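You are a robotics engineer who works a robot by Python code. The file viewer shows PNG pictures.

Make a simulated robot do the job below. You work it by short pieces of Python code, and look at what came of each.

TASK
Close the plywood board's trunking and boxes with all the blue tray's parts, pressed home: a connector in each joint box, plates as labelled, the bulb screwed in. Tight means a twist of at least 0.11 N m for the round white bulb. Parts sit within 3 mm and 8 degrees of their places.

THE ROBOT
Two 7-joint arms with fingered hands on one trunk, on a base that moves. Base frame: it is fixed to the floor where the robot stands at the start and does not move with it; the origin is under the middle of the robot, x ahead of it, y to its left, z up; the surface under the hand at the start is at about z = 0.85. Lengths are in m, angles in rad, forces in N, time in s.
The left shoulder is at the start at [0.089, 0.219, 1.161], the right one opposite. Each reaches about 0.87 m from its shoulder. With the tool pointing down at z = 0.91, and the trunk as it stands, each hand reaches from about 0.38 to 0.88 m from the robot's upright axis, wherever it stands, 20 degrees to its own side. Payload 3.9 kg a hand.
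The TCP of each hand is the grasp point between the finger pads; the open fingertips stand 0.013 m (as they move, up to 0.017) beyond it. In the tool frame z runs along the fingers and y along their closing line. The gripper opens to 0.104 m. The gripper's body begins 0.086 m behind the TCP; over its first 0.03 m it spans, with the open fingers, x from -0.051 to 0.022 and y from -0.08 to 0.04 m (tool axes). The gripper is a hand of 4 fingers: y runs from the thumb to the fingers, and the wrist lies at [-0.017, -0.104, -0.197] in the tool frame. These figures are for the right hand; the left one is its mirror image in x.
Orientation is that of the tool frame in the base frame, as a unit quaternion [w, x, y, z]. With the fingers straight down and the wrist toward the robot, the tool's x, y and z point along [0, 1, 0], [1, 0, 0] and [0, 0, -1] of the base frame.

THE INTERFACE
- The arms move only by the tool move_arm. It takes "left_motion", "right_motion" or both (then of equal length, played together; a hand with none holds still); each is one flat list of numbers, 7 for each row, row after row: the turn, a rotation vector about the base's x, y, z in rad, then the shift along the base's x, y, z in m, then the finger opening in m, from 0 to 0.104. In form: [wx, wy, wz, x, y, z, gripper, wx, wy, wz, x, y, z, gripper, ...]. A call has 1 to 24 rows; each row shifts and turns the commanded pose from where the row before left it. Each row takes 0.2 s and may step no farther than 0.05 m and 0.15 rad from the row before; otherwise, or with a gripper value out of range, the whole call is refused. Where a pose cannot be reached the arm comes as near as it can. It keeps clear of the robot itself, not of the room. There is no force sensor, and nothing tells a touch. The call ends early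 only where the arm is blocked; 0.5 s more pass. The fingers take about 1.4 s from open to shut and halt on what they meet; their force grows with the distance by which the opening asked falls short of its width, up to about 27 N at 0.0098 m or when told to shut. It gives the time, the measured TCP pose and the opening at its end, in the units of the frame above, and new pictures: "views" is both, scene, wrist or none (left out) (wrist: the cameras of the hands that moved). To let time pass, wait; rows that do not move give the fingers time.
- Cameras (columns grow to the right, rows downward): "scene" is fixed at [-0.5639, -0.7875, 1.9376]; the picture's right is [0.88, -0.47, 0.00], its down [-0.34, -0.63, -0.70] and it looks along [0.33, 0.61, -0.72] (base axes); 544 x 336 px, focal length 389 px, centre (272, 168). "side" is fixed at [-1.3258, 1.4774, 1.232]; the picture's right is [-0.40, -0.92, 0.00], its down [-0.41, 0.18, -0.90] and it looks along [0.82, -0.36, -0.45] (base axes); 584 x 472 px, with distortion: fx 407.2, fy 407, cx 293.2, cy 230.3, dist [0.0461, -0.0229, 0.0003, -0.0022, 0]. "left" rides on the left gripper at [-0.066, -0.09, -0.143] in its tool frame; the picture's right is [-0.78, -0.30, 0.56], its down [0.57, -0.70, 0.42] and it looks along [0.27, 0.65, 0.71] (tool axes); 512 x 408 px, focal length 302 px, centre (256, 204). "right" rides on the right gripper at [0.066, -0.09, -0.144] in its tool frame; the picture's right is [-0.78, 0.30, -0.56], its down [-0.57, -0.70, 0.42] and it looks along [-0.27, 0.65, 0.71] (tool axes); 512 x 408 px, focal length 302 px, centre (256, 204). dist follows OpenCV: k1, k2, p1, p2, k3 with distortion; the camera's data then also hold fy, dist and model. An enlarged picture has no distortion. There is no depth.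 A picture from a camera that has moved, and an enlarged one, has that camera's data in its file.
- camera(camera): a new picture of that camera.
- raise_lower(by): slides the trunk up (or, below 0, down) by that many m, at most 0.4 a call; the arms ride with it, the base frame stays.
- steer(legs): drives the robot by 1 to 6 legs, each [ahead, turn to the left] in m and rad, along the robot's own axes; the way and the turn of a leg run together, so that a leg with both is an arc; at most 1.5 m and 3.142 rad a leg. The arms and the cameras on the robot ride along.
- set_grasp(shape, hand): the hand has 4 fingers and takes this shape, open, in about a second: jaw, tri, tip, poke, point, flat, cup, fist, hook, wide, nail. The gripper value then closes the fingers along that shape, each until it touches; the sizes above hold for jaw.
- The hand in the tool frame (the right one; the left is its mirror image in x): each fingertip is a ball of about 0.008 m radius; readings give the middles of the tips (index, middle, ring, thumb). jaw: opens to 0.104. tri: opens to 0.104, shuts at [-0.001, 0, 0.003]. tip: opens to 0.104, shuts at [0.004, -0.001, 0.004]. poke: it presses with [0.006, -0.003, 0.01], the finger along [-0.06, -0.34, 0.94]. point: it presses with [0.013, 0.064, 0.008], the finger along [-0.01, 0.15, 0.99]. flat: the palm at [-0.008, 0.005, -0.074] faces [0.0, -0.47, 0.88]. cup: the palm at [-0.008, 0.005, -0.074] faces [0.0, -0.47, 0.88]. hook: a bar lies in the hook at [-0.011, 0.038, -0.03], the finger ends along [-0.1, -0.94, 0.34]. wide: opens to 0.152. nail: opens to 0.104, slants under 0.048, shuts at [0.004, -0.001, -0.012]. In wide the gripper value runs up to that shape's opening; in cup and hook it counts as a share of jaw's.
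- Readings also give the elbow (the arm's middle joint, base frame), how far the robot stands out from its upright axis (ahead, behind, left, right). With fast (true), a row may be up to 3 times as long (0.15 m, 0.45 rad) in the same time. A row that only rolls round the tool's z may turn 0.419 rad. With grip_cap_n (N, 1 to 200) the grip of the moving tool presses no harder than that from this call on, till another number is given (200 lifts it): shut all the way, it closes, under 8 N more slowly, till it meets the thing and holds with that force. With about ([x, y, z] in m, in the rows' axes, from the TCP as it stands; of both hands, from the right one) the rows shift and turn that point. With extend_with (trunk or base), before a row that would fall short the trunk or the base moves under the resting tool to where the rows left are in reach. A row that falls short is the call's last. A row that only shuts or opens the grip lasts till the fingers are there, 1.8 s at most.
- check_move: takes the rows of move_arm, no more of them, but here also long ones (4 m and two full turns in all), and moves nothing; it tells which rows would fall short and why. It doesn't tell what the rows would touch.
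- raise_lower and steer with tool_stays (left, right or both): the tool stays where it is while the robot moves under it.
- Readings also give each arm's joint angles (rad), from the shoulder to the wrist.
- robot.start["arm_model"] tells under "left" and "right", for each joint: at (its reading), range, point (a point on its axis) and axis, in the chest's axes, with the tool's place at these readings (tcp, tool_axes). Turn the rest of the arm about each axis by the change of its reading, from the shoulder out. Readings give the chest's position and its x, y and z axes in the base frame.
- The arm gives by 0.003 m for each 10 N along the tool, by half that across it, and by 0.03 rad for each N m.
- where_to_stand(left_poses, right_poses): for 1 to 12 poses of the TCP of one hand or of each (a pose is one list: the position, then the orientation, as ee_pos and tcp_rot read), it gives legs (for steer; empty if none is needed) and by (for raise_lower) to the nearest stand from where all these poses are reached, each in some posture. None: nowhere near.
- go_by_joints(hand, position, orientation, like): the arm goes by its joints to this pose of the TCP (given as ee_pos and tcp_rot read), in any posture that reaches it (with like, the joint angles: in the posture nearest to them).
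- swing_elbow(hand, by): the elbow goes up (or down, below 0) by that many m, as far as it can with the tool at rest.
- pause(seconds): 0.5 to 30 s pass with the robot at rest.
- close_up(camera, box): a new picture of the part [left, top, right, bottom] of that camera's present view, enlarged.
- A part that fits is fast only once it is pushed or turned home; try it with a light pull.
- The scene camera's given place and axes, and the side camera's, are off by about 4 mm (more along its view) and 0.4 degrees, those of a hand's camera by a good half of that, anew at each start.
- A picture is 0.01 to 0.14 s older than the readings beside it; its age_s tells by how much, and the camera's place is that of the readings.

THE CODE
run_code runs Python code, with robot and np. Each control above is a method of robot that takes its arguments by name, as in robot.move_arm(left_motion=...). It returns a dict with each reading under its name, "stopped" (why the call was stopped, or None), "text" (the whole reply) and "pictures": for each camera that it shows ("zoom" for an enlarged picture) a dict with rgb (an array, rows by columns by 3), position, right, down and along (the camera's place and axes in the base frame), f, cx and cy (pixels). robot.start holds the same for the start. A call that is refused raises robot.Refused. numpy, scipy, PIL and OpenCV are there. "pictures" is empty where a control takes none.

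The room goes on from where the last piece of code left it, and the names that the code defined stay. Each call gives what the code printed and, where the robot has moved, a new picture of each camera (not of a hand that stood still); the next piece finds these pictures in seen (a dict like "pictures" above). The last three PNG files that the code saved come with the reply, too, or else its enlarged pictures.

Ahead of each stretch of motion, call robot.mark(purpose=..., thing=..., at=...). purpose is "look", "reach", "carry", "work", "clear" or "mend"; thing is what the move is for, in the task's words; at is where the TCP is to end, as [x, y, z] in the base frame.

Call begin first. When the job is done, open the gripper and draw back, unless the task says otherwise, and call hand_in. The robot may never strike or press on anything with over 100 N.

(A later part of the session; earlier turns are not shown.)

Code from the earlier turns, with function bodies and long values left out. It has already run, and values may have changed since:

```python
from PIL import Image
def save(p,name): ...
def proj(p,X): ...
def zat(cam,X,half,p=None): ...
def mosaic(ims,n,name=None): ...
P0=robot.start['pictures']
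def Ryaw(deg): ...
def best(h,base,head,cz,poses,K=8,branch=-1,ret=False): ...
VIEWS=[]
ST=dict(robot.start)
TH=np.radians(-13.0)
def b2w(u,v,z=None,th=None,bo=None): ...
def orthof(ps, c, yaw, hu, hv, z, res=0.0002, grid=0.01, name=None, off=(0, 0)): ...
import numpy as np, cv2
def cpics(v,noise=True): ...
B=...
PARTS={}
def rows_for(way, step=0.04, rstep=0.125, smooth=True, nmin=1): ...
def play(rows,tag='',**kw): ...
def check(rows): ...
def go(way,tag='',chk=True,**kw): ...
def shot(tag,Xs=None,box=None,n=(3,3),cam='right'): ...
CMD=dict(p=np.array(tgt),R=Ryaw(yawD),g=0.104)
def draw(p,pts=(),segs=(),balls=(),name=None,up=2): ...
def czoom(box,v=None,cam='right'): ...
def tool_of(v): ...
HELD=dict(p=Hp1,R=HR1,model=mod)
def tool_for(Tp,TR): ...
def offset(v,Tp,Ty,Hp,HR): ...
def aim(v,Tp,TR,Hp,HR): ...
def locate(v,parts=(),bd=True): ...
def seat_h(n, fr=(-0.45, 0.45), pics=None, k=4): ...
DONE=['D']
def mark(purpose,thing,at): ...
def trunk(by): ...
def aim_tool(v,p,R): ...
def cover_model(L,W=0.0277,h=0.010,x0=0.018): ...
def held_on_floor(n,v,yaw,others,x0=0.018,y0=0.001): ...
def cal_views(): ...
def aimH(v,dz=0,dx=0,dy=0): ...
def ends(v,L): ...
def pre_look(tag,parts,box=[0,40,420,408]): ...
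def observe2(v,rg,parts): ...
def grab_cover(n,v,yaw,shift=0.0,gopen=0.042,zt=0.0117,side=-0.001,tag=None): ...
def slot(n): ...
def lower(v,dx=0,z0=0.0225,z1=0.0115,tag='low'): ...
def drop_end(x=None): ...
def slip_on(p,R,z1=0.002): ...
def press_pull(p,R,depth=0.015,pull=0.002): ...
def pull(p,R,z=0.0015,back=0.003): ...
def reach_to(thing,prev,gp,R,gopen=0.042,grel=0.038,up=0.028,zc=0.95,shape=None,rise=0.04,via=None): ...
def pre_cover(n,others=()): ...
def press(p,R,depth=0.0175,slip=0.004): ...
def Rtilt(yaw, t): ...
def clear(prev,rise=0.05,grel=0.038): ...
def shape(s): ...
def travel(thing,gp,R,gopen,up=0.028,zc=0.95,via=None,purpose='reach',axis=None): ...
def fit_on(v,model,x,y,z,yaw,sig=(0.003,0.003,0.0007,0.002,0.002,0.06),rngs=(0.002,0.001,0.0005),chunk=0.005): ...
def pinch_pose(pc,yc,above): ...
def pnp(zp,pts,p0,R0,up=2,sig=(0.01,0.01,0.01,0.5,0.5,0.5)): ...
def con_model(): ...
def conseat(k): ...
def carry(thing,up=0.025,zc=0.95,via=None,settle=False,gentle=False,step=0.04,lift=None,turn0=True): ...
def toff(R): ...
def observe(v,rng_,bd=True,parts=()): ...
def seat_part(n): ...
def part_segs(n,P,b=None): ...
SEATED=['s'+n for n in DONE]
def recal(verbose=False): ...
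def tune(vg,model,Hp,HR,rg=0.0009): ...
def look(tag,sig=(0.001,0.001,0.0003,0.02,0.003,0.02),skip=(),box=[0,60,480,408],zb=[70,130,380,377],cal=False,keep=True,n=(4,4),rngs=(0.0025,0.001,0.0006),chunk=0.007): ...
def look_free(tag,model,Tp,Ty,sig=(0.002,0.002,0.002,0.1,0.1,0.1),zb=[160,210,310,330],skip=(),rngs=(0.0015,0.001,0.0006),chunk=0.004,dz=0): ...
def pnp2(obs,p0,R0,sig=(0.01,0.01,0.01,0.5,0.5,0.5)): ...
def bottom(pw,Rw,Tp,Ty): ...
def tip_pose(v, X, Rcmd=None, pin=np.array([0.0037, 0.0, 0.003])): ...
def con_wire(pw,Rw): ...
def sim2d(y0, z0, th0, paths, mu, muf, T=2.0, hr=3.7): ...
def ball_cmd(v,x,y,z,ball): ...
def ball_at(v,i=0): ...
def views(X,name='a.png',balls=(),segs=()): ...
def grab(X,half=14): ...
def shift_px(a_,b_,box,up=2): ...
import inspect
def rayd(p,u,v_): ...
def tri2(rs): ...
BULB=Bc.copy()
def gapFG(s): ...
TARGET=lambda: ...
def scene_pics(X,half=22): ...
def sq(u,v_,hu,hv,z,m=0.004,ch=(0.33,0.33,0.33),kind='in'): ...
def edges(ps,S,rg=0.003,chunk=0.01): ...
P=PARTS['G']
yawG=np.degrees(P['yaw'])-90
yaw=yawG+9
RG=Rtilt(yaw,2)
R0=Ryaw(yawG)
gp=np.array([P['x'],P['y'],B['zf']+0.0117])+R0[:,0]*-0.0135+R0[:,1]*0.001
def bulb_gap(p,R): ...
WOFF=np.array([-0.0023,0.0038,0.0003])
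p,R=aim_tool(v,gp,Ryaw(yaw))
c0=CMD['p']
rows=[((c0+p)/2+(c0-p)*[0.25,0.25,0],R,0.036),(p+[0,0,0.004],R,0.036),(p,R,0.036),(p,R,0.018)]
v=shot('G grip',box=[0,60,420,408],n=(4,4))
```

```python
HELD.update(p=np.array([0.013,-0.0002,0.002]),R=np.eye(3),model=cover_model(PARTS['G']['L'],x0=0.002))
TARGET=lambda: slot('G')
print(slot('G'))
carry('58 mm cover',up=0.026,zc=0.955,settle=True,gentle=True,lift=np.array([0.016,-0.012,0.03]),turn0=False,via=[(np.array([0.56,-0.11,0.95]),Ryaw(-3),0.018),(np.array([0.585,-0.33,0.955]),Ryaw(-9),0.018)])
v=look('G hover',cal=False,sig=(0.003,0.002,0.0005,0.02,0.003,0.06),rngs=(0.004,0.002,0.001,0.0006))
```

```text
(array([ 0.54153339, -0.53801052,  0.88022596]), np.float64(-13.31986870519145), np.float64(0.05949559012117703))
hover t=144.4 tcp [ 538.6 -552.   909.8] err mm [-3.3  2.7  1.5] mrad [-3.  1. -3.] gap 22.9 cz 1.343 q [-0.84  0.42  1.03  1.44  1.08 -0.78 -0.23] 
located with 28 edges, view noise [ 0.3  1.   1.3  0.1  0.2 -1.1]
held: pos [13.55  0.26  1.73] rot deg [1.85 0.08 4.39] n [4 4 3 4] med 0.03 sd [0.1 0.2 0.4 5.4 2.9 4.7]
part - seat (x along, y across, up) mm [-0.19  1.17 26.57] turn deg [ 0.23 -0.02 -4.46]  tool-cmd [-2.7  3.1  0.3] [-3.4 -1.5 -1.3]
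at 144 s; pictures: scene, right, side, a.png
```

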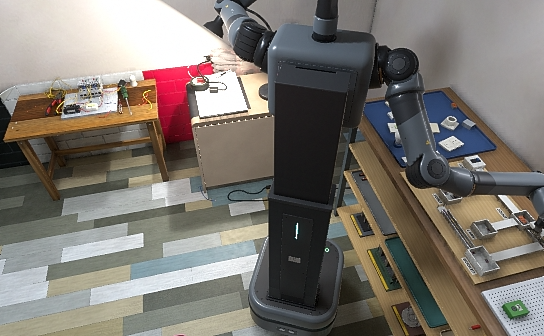

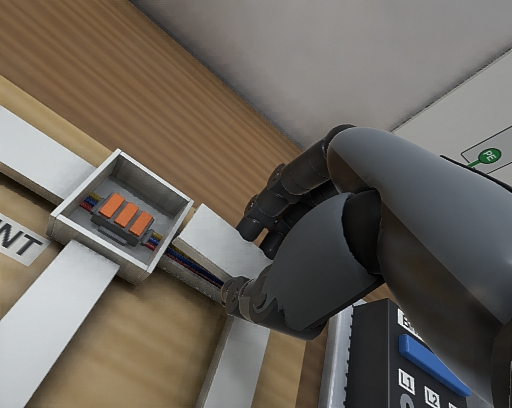

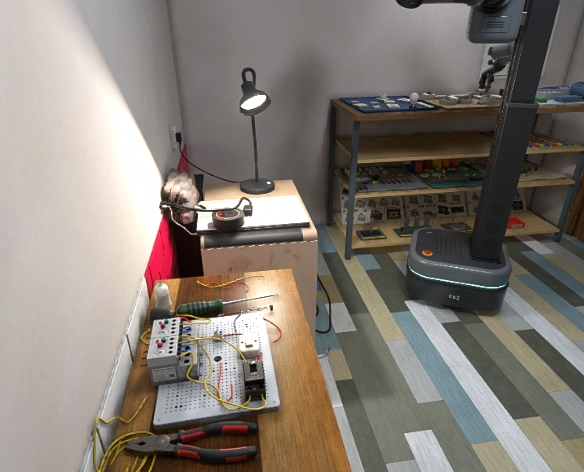

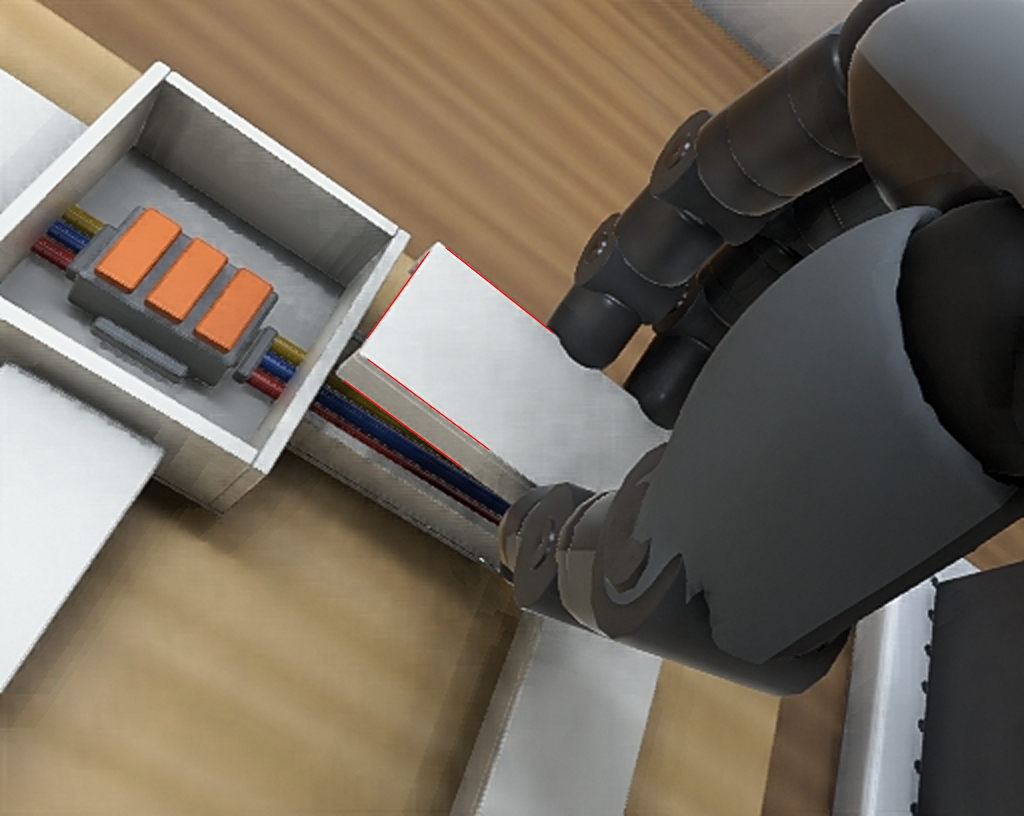

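```python
HELD['model']=cover_model(PARTS['G']['L'],x0=0.005)
p,R=lower(v,dx=-0.0001,z0=0.0235)
v=look('G low',cal=True,sig=(0.0003,0.001,0.0004,0.02,0.003,0.02),rngs=(0.001,0.0006))
```

```text
low t=145.5 tcp [ 538.2 -551.5  893.8] err mm [-3.6  3.1  0.6] mrad [ 4.  3. -4.] gap 22.9 cz 1.343 q [-0.82  0.44  1.02  1.37  1.19 -0.77 -0.4 ] 
located with 29 edges, view noise [0.  0.  0.6 0.9 0.4 0.7]
mount [ 1.3  1.6  0.7 -0.9 -1.3  0.6] view [ 0.1 -0.1  0.4  0.6  0.4  0.7]
held: pos [13.49  0.28  1.8 ] rot deg [1.91 0.07 4.24] n [2 3 3 2] med 0.02 sd [0.1 0.2 0.3 6.2 3.  6.3]
part - seat (x along, y across, up) mm [ 0.44 -0.39 11.3 ] turn deg [0.31 0.35 0.04]  tool-cmd [-3.   3.8  0. ] [ 4.1  1.1 -3.4]
at 145 s; pictures: scene, right, side, a.png
```

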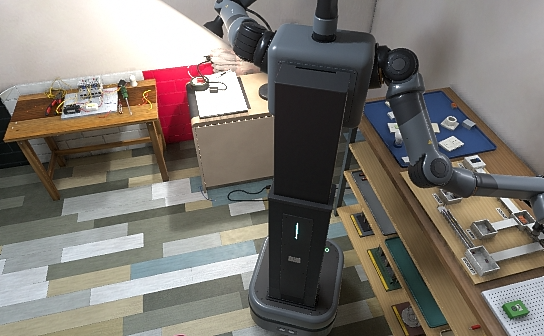

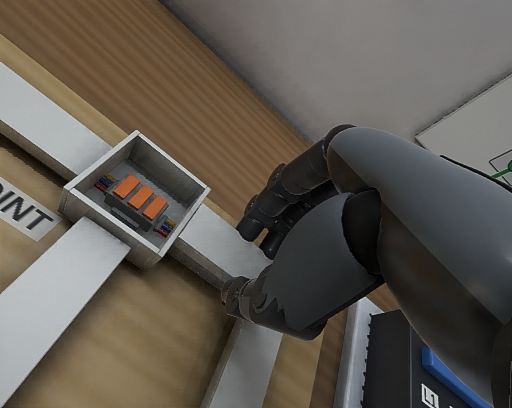

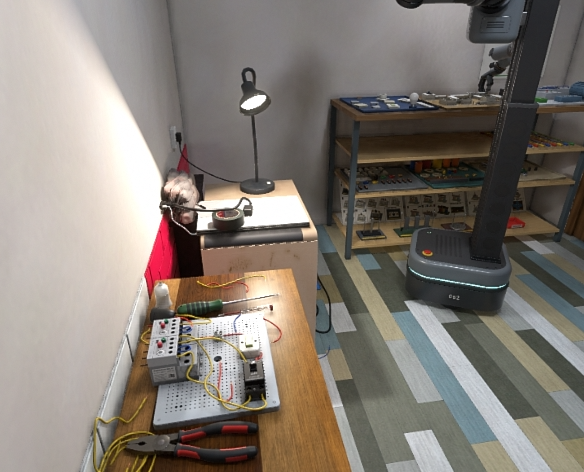

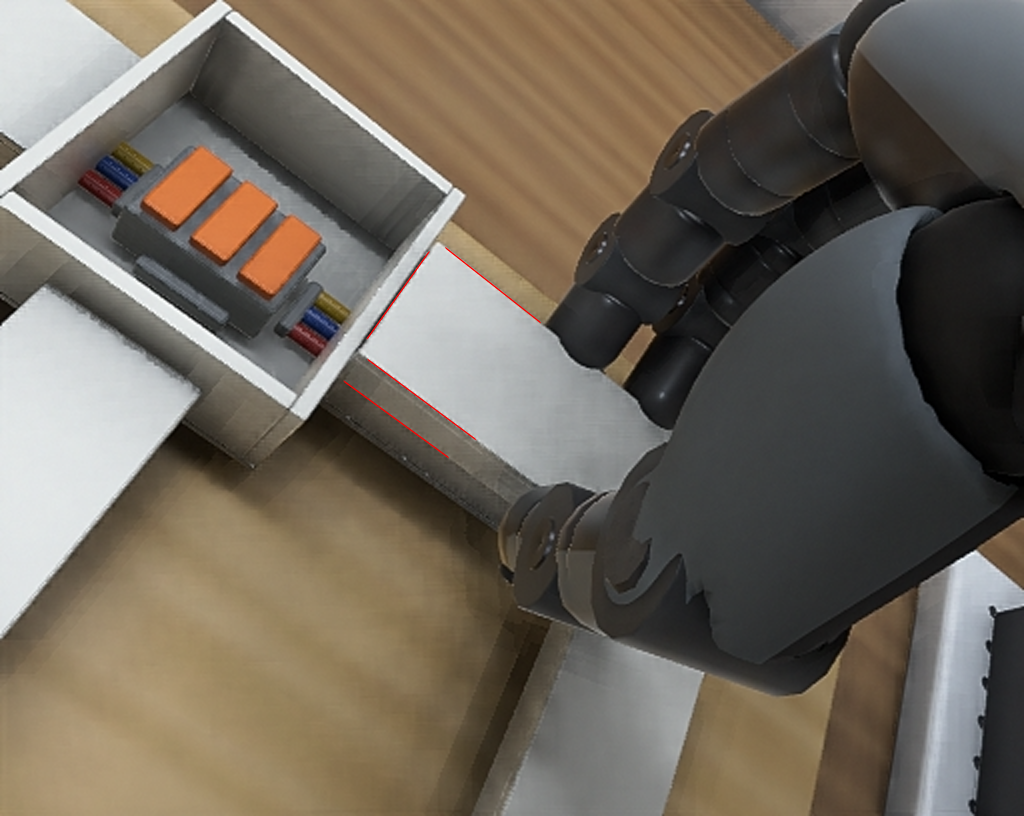

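```python
drop_end()
p,R=aimH(v,dx=0.0)
slip_on(p,R)
v=look('G in',sig=(0.0001,0.001,0.0006,0.02,0.005,0.01)); ends(v,0.058)
```

```text
in t=146.8 tcp [ 538.6 -551.   885. ] err mm [-3.4  4.1  1. ] mrad [-2.  3. -3.] gap 22.9 cz 1.343 q [-0.81  0.44  1.01  1.35  1.18 -0.75 -0.41] 
located with 29 edges, view noise [-0.1  0.1 -0.   0.5  0.3 -0.2]
held: pos [13.49  0.2   1.66] rot deg [1.98 0.12 4.45] n [3 3 3] med 0.02 sd [0.1 0.3 0.4 6.1 4.8 5.9]
part - seat (x along, y across, up) mm [0.82 0.01 2.6 ] turn deg [-0.06 -0.19 -0.2 ]  tool-cmd [-2.7  4.6  0.5] [-0.6 -0.2 -3.2]
end heights (+x,-x) [np.float64(2.51), np.float64(2.7)]
at 147 s; pictures: scene, right, side, a.png
```

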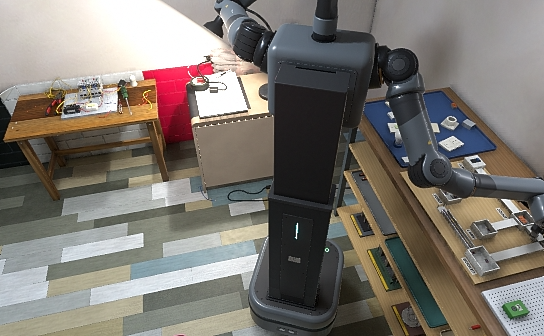

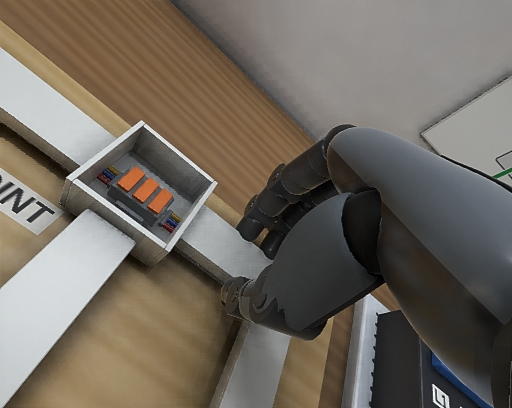

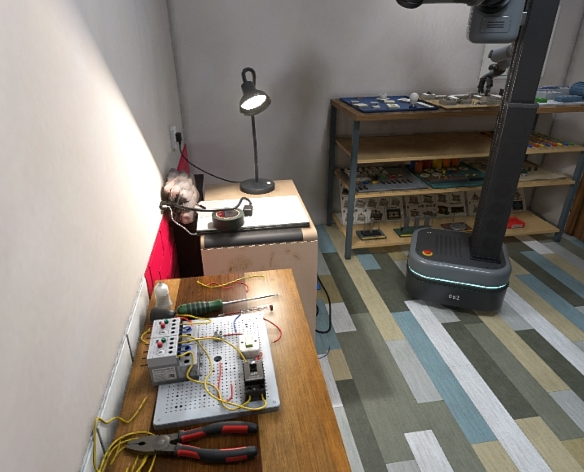

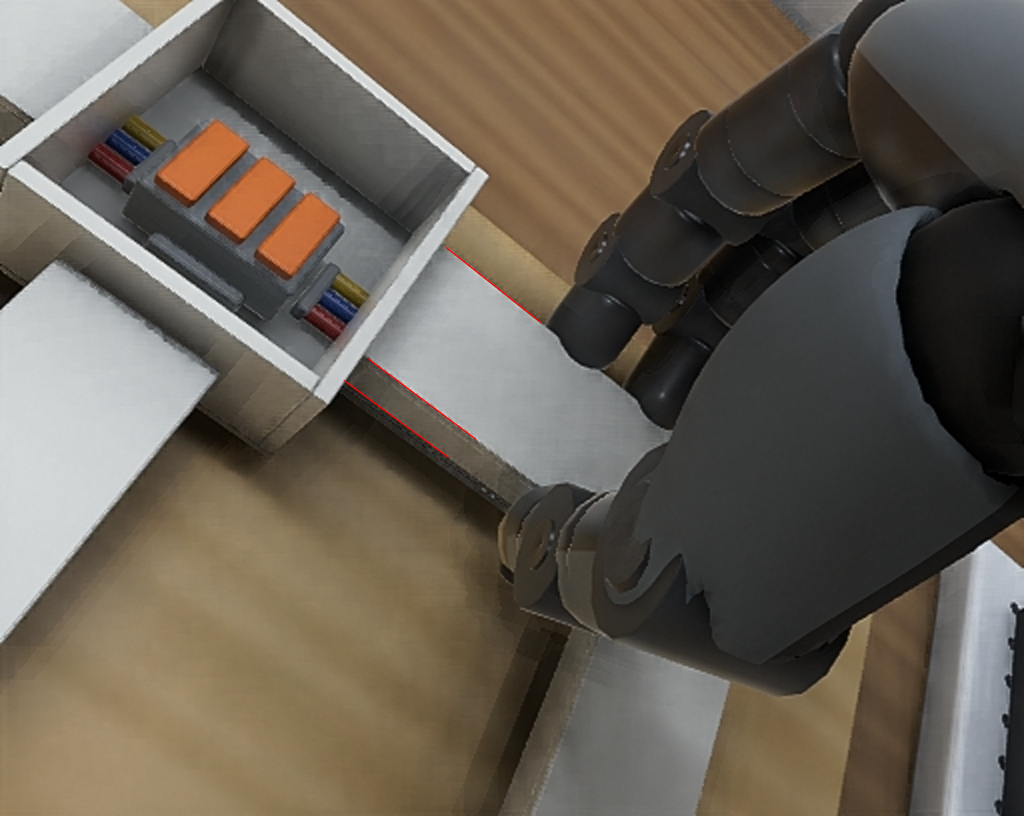

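```python
p,R=aimH(v,dx=0.0)
mark('work','58 mm cover',p)
press(p,R)
v=look('G press',sig=(0.0001,0.001,0.003,0.02,0.02,0.01)); ends(v,0.058); print(ST['right_fingertips']); seat_h('G')
```

```text
press t=148.1 tcp [ 540.1 -552.4  879.3] err mm [-1.8  3.5 15.5] mrad [-8. -4. -1.] gap 24.3 cz 1.343 q [-0.78  0.46  1.    1.3   1.2  -0.73 -0.45] 
located with 28 edges, view noise [-0.2  0.   1.3  0.6  0.1 -0.1]
held: pos [13.49 -0.53 -2.5 ] rot deg [2.86 0.47 4.48] n [3 3 3] med 0.02 sd [ 0.1  0.3  0.6  6.7 13.5  8. ]
part - seat (x along, y across, up) mm [ 0.3  -0.11  0.1 ] turn deg [ 0.45 -0.03  0.08]  tool-cmd [-1.8  4.7 14.1] [-8.1 -6.3 -1.3]
end heights (+x,-x) [np.float64(0.08), np.float64(0.11)]
[[0.0082, 0.0176, 0.0041], [-0.0114, 0.0175, 0.0025], [-0.0302, -0.0052, -0.0641], [-0.0004, -0.021, 0.0027]]
seat G [[nan, 0.11], [-0.22, nan], [nan, 0.04], [-3.1, -0.01]]
at 148 s; pictures: scene, right, left, side, a.png
```

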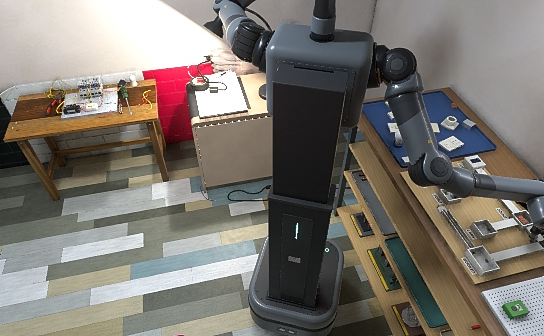

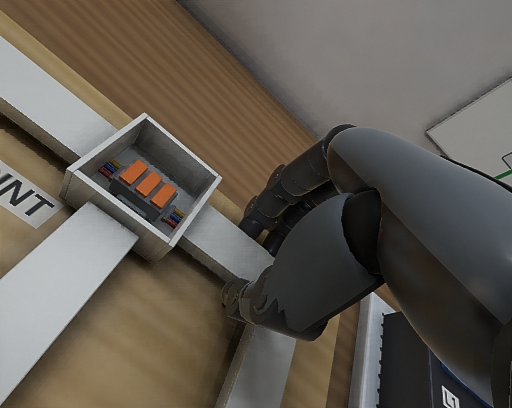

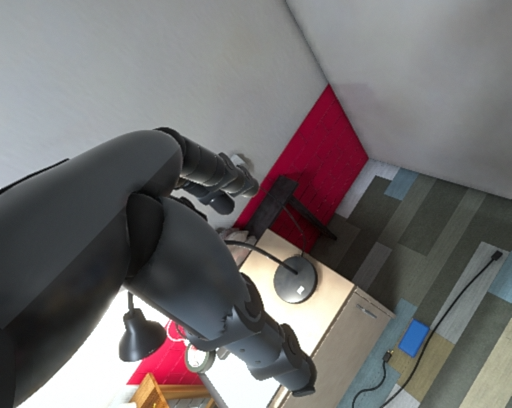

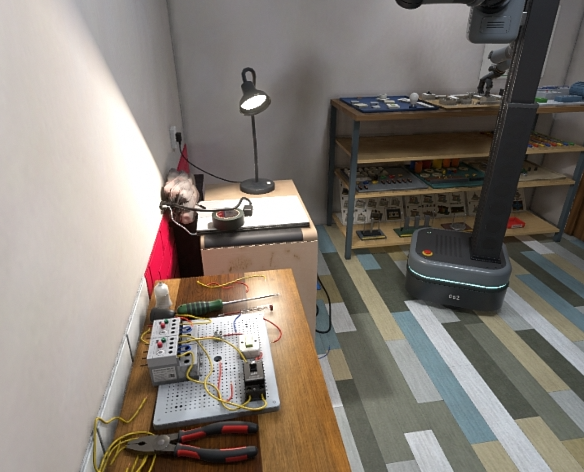

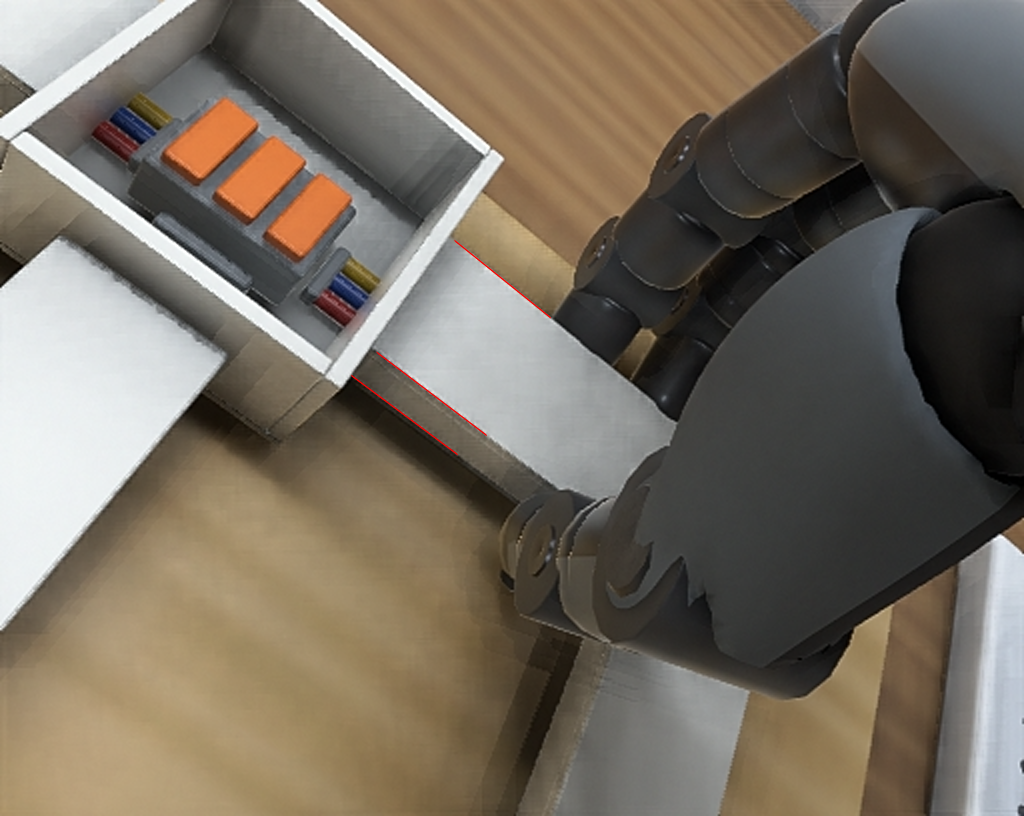

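```python
pull(p,R,0.001)
v=look('G pull',sig=(0.0001,0.001,0.003,0.02,0.02,0.01)); ends(v,0.058); seat_h('G')
print([ (i,w['tag'],w['cam'] if 'cam' in w else None) for i,w in enumerate(VIEWS)][:10], VIEWS[3].keys())
```

```text
pull t=149.0 tcp [ 538.8 -551.8  880.5] err mm [-3.1  4.1 -1.8] mrad [ 2.  7. -1.] gap 22.7 cz 1.343 q [-0.8   0.45  1.01  1.33  1.2  -0.75 -0.43] 
located with 29 edges, view noise [-0.6  0.2 -0.7  0.4 -0.1 -0.2]
held: pos [13.49 -0.52 -0.36] rot deg [2.38 0.11 4.31] n [3 3 3] med 0.01 sd [ 0.1  0.3  0.6  6.7 13.8  7.9]
part - seat (x along, y across, up) mm [ 0.1  -0.18  0.14] turn deg [0.71 0.03 0.25]  tool-cmd [-2.   4.6 -2.3] [ 1.5  4.9 -1.3]
end heights (+x,-x) [np.float64(0.16), np.float64(0.13)]
seat G [[nan, 0.37], [-0.15, -3.54], [nan, 0.03], [-0.67, -0.16]]
[(0, 'start', 'scene'), (1, 'start', 'left'), (2, 'start', 'right'), (3, 'up', 'scene'), (4, 'up', 'left'), (5, 'up', 'right'), (6, 'h48', 'right'), (7, 'h48', 'scene'), (8, 'D hi', 'right'), (9, 'D pre', 'right')] dict_keys(['cam', 'tag', 'pics', 'tcp', 'R', 'obs', 'd'])
at 149 s; pictures: scene, left, side, a.png
```

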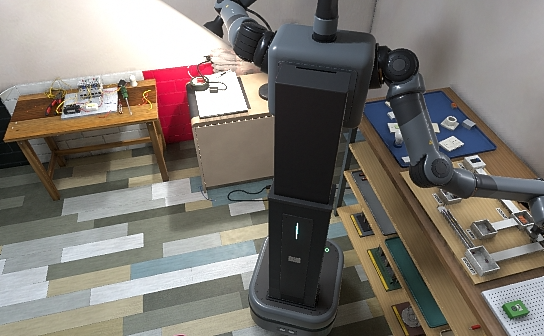

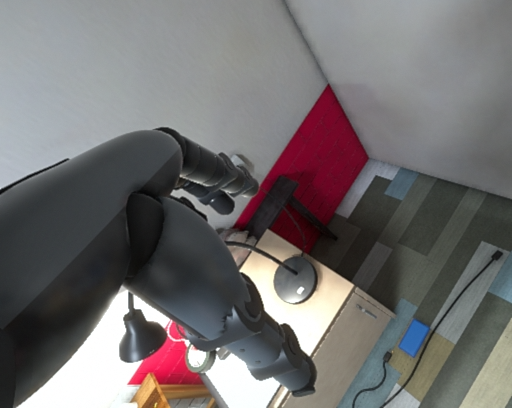

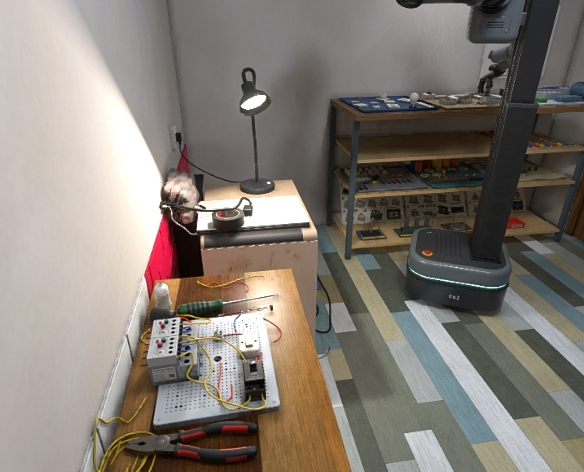

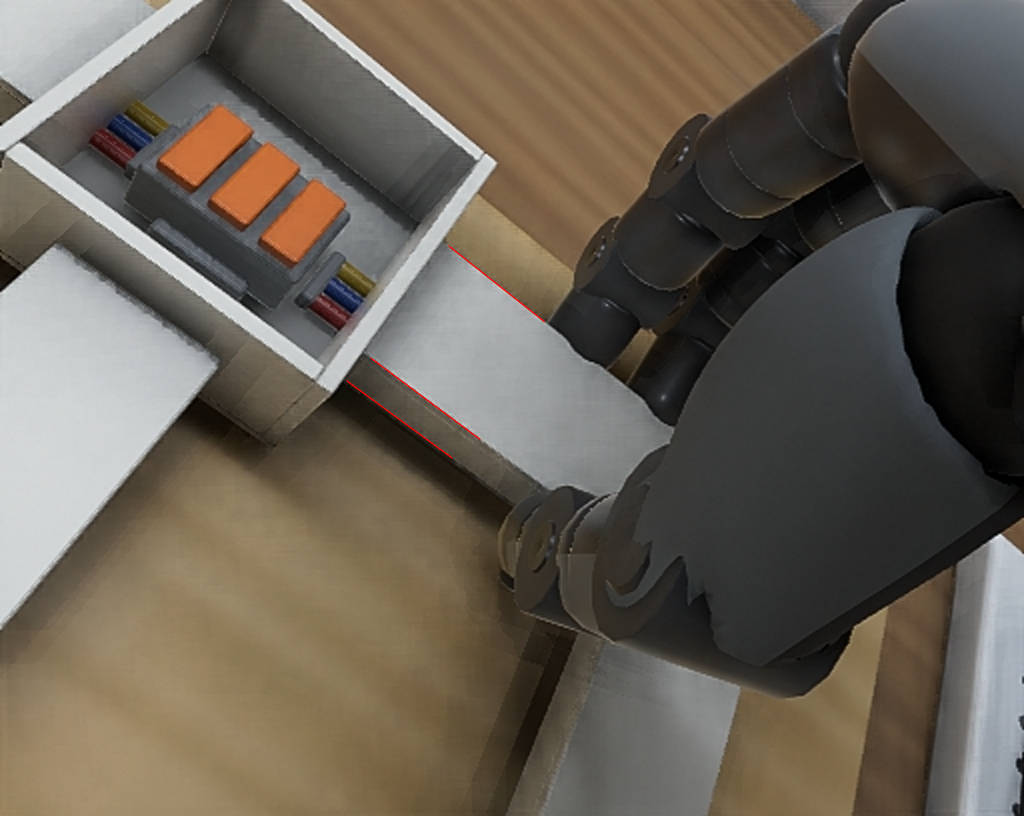

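```python
DONE.append('G'); seat_part('G'); SEATED.append('sG')
def views_of(X,m=30):
    out=[]
    for i,w in enumerate(VIEWS):
        ps=cpics(w)
        for k,p_ in enumerate(ps):
            u=proj(p_,X[None])[0]; h,w_=p_['rgb'].shape[:2]
            dist=(X-p_['position'])@p_['along']
            if dist>0 and m<u[0]<w_-m and m<u[1]<h-m: out.append((p_['f']/dist/1e3,i,k,w['tag'],w['cam']))
    best_={}
    for o in out:
        if o[1] not in best_ or o[0]>best_[o[1]][0]: best_[o[1]]=o
    return sorted(best_.values(),reverse=True)
XE=np.array([0.70,0.23,B['zf']+0.012])
for o in views_of(XE)[:12]: print(o)
print()
for o in views_of(np.array([0.61,0.16,B['zf']+0.012]))[:8]: print(o)
z=zat('scene',np.array([0.66,0.2,0.865]),22,P0['scene']); save(np.array(Image.fromarray(z['rgb']).resize((1088,672),Image.LANCZOS)),'a.png')
z=zat('side',np.array([0.66,0.2,0.865]),22,P0['side']); save(np.array(Image.fromarray(z['rgb']).resize((1168,944),Image.LANCZOS)),'b.png')
```

```text
(np.float64(6.45774962887682), 26, 1, 'a grip', 'right')
(np.float64(6.363274346169028), 25, 2, 'A pre', 'right')
(np.float64(5.550989714932946), 19, 5, 'B grip', 'right')
(np.float64(4.781106882102174), 18, 6, 'B pre', 'right')
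(np.float64(3.7424927865222557), 40, 5, 'con2 pre', 'right')
(np.float64(3.153383195529935), 10, 4, 'D grip', 'right')
(np.float64(2.941899389899649), 9, 4, 'D pre', 'right')
(np.float64(2.85923892966427), 4, 2, 'up', 'left')
(np.float64(2.7137040371963264), 6, 3, 'h48', 'right')
(np.float64(2.477686477369214), 8, 4, 'D hi', 'right')
(np.float64(2.19606402292321), 1, 1, 'start', 'left')
(np.float64(1.7200764977322753), 27, 9, 'A hover', 'right')

(np.float64(3.6583246498473176), 10, 5, 'D grip', 'right')
(np.float64(3.376893502413341), 9, 5, 'D pre', 'right')
(np.float64(3.2407295405784016), 4, 6, 'up', 'left')
(np.float64(3.0993299302603523), 6, 4, 'h48', 'right')
(np.float64(2.745067821152167), 8, 5, 'D hi', 'right')
(np.float64(2.585917147171577), 1, 2, 'start', 'left')
(np.float64(1.6069135507656884), 7, 0, 'h48', 'scene')
(np.float64(1.2336276649646238), 0, 0, 'start', 'scene')
at 149 s; pictures: a.png, b.png
```

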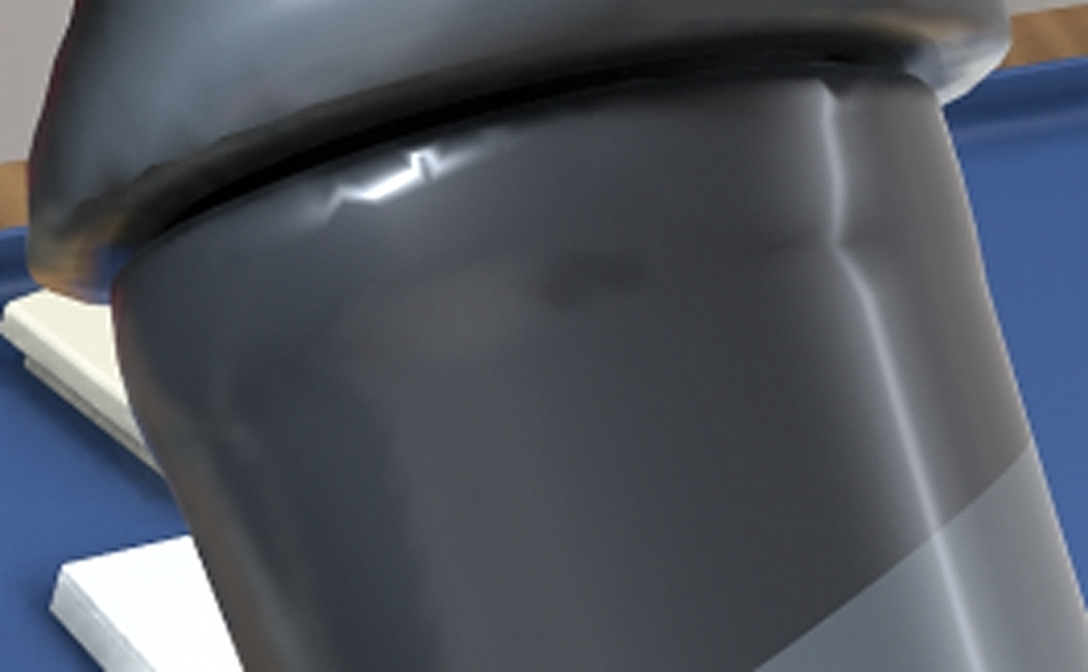

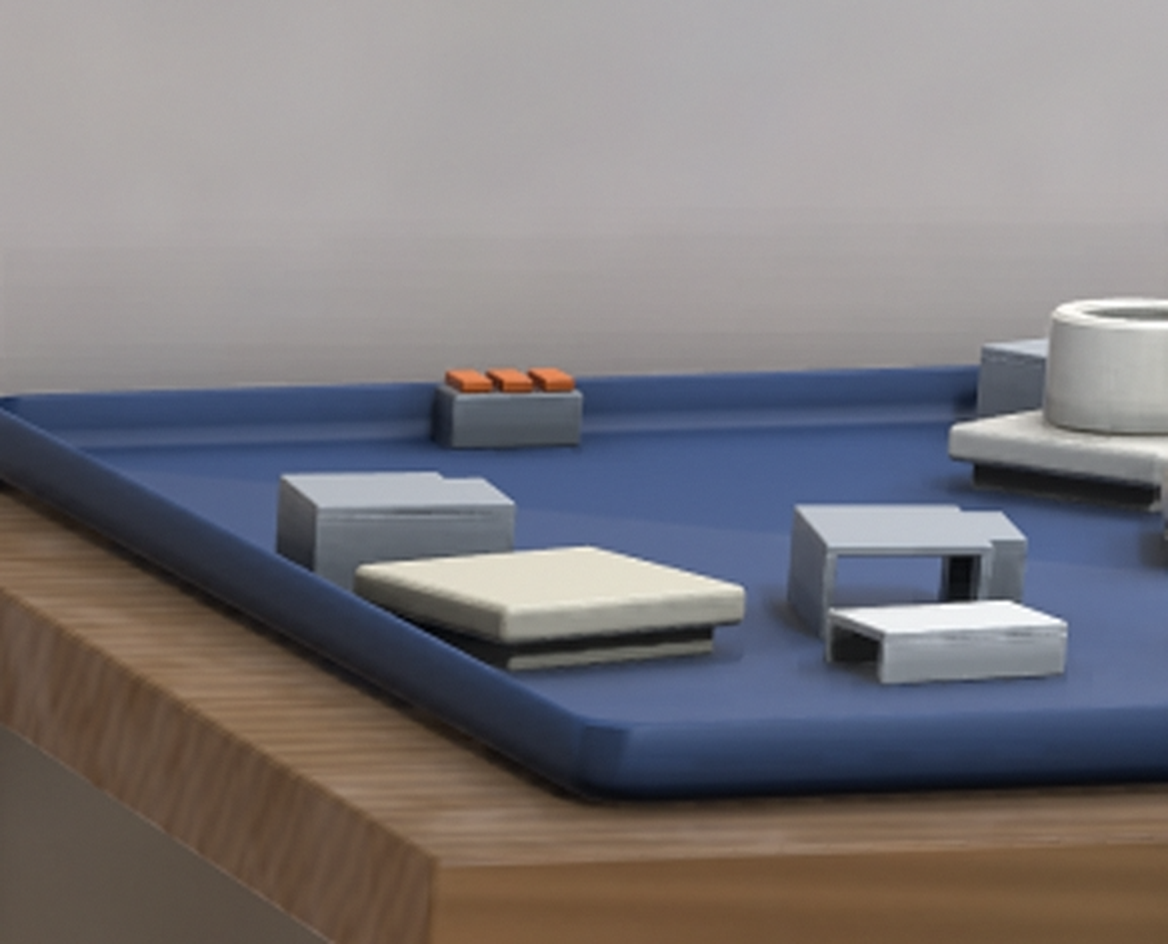

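```python
def crop_view(i,X,half=0.05,size=500):
    w=VIEWS[i]; ps=cpics(w)
    c=ps[0]['position']; a=(X-c); dist=np.linalg.norm(a); a/=dist
    r=np.cross(a,[0,0,1.]); r/=np.linalg.norm(r); d=np.cross(a,r); f=size/2/half*dist
    uu,vv=np.meshgrid(np.arange(size)+.5,np.arange(size)+.5)
    Pw=c+a*dist+(uu[...,None]-size/2)*r/f*dist+(vv[...,None]-size/2)*d/f*dist
    out=np.zeros((size,size,3),np.uint8)
    for p_ in sorted(ps,key=lambda q:q['f']):
        U=proj(p_,Pw.reshape(-1,3)).reshape(size,size,2).astype(np.float32)-0.5; h,w_=p_['rgb'].shape[:2]
        ok=(U[...,0]>1)&(U[...,0]<w_-2)&(U[...,1]>1)&(U[...,1]<h-2)
        im=cv2.remap(np.ascontiguousarray(p_['rgb']),U[...,0],U[...,1],cv2.INTER_CUBIC); out[ok]=im[ok]
    return dict(position=c,along=a,right=r,down=d,f=f,cx=size/2,cy=size/2,rgb=out)
import cv2
CE=[crop_view(i,XE,0.04) for i in (26,25,18,40,4,6)]
mosaic([c['rgb'] for c in CE],3,'a.png')
for c in CE: print(np.round(c['position'],3))
```

```text
[0.713 0.098 1.009]
[0.724 0.127 1.033]
[0.638 0.082 1.04 ]
[ 0.75  -0.051  1.04 ]
[0.481 0.047 1.514]
[0.478 0.13  1.504]
at 149 s; pictures: a.png
```

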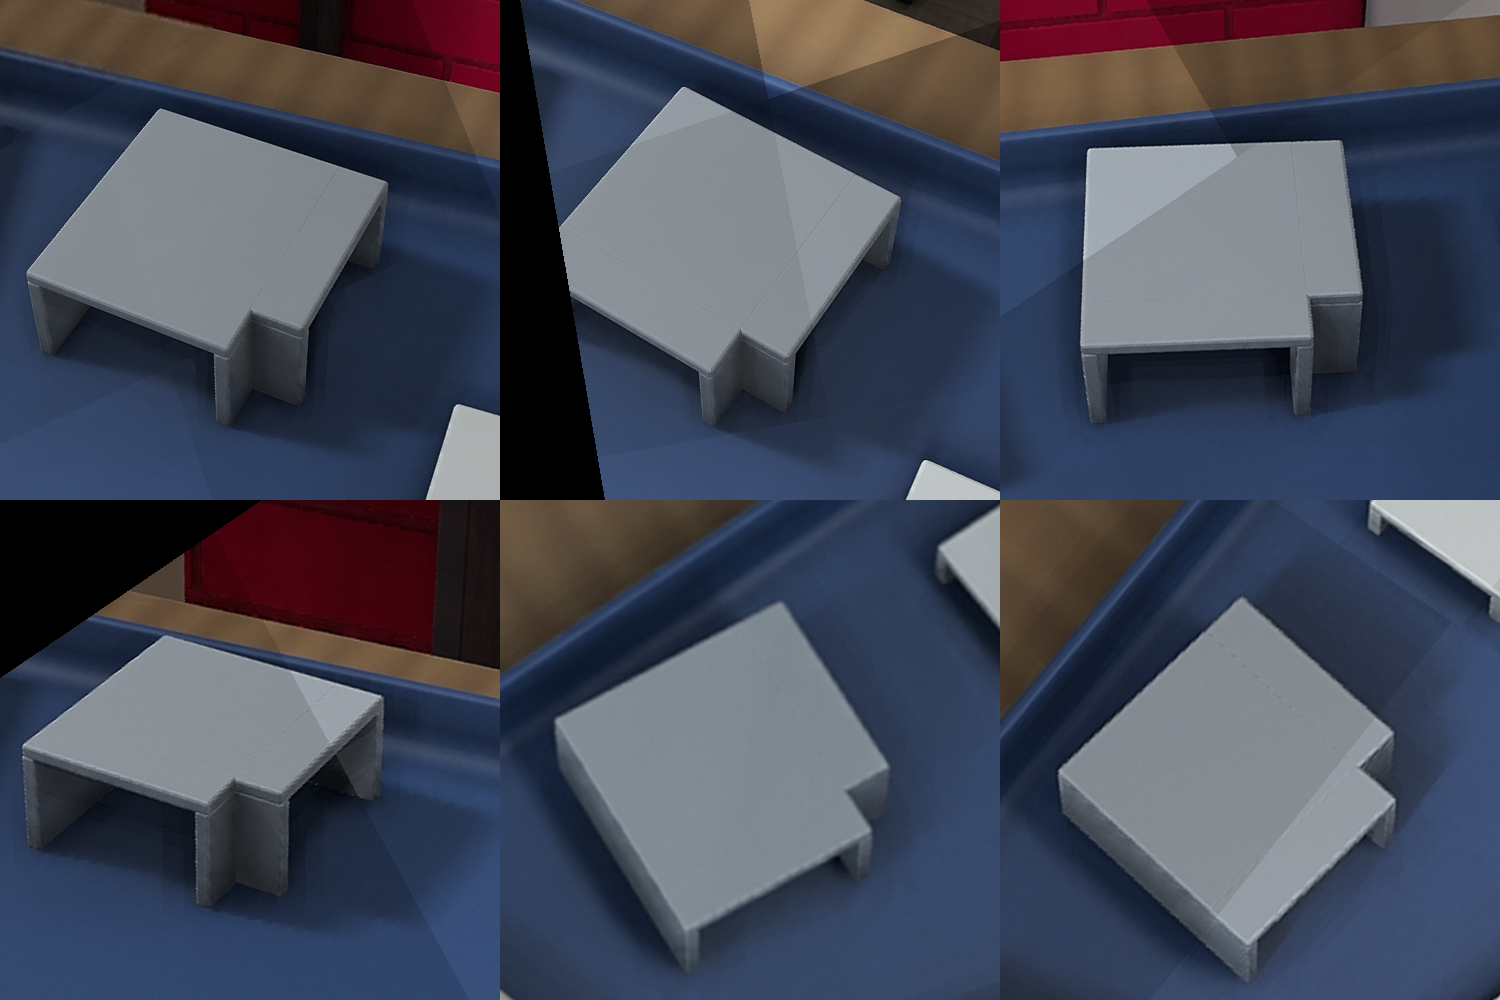

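```python
pts={'P0':{0:(160,110),1:(183,87),2:(87,149),3:(163,136),4:(56,220),5:(60,270)},
'P1':{0:(387,183),1:(400,198),2:(342,141),3:(383,196),4:(281,102),5:(242,98)},
'P2':{0:(304,326),1:(292,355),2:(362,294),3:(285,293),4:(388,267),5:(393,231)},
'P3':{0:(252,311),1:(243,328),2:(309,296),3:(236,280),4:(347,291),5:(360,262)},
'P4':{0:(228,349),1:(212,370),2:(313,339),3:(209,305),4:(371,328),5:(395,298)},
'P5':{0:(27,272),2:(81,346),3:(23,246),4:(189,427),5:(249,440)},
'P4b':{0:(228,424),2:(310,415),3:(207,407),4:(366,380)},'P2b':{0:(303,404),2:(357,371),3:(286,394)},
'P5b':{0:(43,353),2:(89,421),3:(28,346),4:(189,472),5:(249,481)},'P5bi':{0:(53,356),2:(105,421),3:(39,349)},'P4bi':{0:(218,421),2:(294,414),3:(197,404)}}
Q={}
for k,d in pts.items():
    X,e=tri2([rayd(CE[i],*u) for i,u in d.items()]); Q[k]=X; print(k,np.round(X*1e3,1),np.round(np.array(e)*1e3,1))
ax=Q['P1']-Q['P0']; ay=Q['P0']-Q['P5']; print(np.degrees(np.arctan2(ax[1],ax[0])),np.degrees(np.arctan2(ay[1],ay[0]))-90)
yE=np.arctan2(ax[1],ax[0]); M=np.array([[np.cos(yE),np.sin(yE),0],[-np.sin(yE),np.cos(yE),0],[0,0,1]])
for k in Q: print(k,np.round(M@(Q[k]-Q['P0'])*1e3,1))
print(B['zf'])
```

```text
P0 [681.9 255.1 872.5] [0.1 0.7 0.6 1.5 0.2 0.5]
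P1 [721.  240.9 872.5] [0.1 0.8 0.3 1.2 0.1 0.1]
P2 [709.9 209.8 872.2] [0.4 1.1 0.2 1.  0.2 0.3]
P3 [702.3 212.1 872.5] [0.2 0.8 0.3 1.3 0.2 0.8]
P4 [699.5 204.9 872.2] [0.2 0.6 0.1 1.3 0.4 0.4]
P5 [667.9 215.8 873. ] [0.1 0.4 1.4 0.6 0.8]
P4b [698.8 204.4 853.9] [0.5 0.7 1.  0.2]
P2b [709.9 209.6 853.7] [0.5 0.2 0.6]
P5b [667.6 215.8 854.1] [0.5 0.8 1.3 0.6 0.5]
P5bi [669.3 215.3 853.7] [0.3 0.8 0.9]
P4bi [697.  205.6 853.3] [0.5 0.6 1. ]
-19.890511836541727 -19.62695846645626
P0 [0. 0. 0.]
P1 [41.6 -0.  -0. ]
P2 [ 41.8 -33.   -0.3]
P3 [ 33.8 -33.4  -0. ]
P4 [ 33.7 -41.2  -0.4]
P5 [  0.2 -41.6   0.4]
P4b [ 33.1 -41.9 -18.7]
P2b [ 41.8 -33.2 -18.8]
P5b [ -0.1 -41.8 -18.5]
P5bi [  1.7 -41.7 -18.8]
P4bi [ 31.1 -41.4 -19.2]
0.8541952327790953
at 149 s; pictures: none, as the robot has not moved
```

```python
yE=np.radians(-19.8); eX=np.array([np.cos(yE),np.sin(yE),0]); eY=np.array([-np.sin(yE),np.cos(yE),0])
ELB=Q['P0']+eX*0.0167-eY*0.0167; ELB[2]=B['zf']+0.0186; print(ELB)
yawE=-19.8+135
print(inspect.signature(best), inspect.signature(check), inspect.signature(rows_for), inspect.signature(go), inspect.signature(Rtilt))
RE=Ryaw(yawE); gpE=ELB-RE[:,1]*0.005
seatE=b2w(B['uT'],B['vC'],B['zt']+0.005); RS=Ryaw(np.degrees(TH)-45)
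print(best('right',(0,0),48,1.343,[(gpE,RE)])); print(best('right',(0,0),48,1.343,[(seatE,RS)]))
print(robot.start['arm_model']['right'])
```

```text
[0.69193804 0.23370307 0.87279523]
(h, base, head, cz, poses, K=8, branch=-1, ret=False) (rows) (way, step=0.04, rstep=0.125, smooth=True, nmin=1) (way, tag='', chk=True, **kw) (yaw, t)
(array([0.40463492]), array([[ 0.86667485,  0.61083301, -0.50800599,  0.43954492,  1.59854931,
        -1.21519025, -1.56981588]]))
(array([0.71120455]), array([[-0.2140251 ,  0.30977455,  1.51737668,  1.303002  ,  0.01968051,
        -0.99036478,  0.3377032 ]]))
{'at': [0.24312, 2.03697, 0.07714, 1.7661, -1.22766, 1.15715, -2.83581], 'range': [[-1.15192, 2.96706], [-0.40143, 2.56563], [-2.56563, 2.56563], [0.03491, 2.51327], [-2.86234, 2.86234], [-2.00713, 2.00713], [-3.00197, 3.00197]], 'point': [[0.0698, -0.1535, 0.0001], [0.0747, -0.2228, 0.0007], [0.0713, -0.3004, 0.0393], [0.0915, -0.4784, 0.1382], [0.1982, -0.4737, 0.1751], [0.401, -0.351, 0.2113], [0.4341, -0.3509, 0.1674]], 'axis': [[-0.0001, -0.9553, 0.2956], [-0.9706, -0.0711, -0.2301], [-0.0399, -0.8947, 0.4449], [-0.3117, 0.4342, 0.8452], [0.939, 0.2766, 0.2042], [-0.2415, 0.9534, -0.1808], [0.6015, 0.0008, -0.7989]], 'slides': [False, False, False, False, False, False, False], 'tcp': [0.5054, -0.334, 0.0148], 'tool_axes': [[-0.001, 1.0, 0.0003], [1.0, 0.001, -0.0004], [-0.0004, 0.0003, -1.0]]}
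at 149 s; pictures: none, as the robot has not moved
```

```python
ims=[]
for i in (26,18,4,6):
    ims.append(orthof(cpics(VIEWS[i]),(0.69,0.245),yE,0.045,0.045,B['zf']+0.011,res=0.00015,grid=0.01))
print(type(ims[0]))
mosaic([np.array(i) if not isinstance(i,dict) else i['rgb'] for i in ims],2,'a.png')
```

```text
<class 'numpy.ndarray'>
at 149 s; pictures: a.png
```

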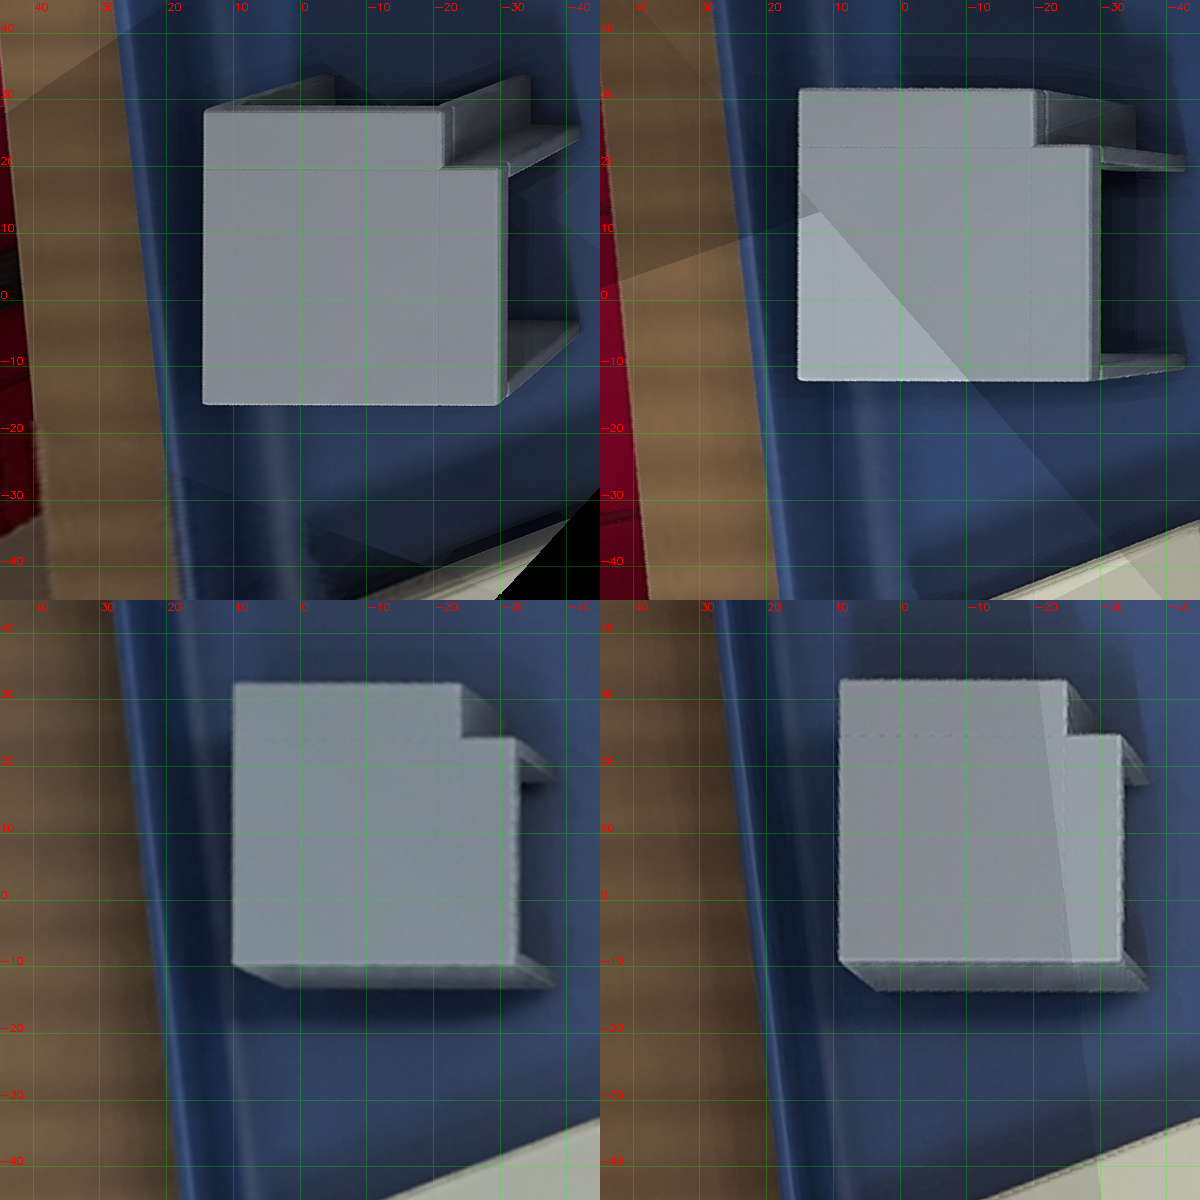

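```python
s2=np.sqrt(0.5)
def fit_model(pairs,ch=(0.5,0.3,0.2)):
    out=[]
    for a,b,n,kind,m0,m1 in pairs:
        a=np.array(a,float)*1e-3;b=np.array(b,float)*1e-3;d=(b-a)/np.linalg.norm(b-a); n=np.array(n,float); n/=np.linalg.norm(n)
        out.append((a+d*m0*1e-3,b-d*m1*1e-3,kind,0,n,ch))
    return out
eP={'0':(0,23.6,0),'5':(29.4,-5.8,0),'4':(5.8,-29.4,0),'3':(0,-23.6,0),'2':(-5.8,-29.4,0),'1':(-29.4,-5.8,0),'5b':(29.4,-5.8,18.6),'4b':(5.8,-29.4,18.6),'5i':(28,-7.2,2),'5ib':(28,-7.2,18.6),'0b':(0,23.6,18.6),'1b':(-29.4,-5.8,18.6),'2b':(-5.8,-29.4,18.6)}
def wire(P,keys): return [(np.array(P[a])*1e-3,np.array(P[b])*1e-3) for a,b in keys]
ELBW=wire(eP,[('0','5'),('5','4'),('4','3'),('3','2'),('2','1'),('1','0'),('5','5b'),('4','4b'),('5i','5ib')])
def wplace(W,p,R): return [(p+R@a,p+R@b) for a,b in W]
gopen=0.050
# tool origin in the elbow's diagonal frame: finger balls 2 mm off
yb=(gopen+0.016)/2-0.0005
g0=ELB+RE[:,1]*(0.0249+0.002-yb)+RE[:,0]*0.0013; g0[2]=B['zf']+0.0195+0.0033
preE=g0+[0,0,0.022]
a=CMD['p']
way=[(a+[0,0,0.04],CMD['R'],0.038),(np.array([0.565,-0.50,0.95]),Ryaw(-3),0.04),(np.array([0.63,-0.22,0.965]),Ryaw(38),0.045),(np.array([0.675,0.05,0.96]),Ryaw(85),gopen),(preE-WOFF+[0,-0.03,0.035],RE,gopen),(preE-WOFF,RE,gopen)]
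rows=rows_for(way,step=0.044,rstep=0.135); print(len(rows)); print(check(rows+[(g0-[0,0,0.006],RE,gopen)]))
```

```text
22
every row is in reach
right fingertips at the last pose, as now bent (base frame): [[0.675, 0.244, 0.868], [0.693, 0.251, 0.869], [0.719, 0.24, 0.936], [0.699, 0.212, 0.87]]
at 149 s; pictures: scene, side
```

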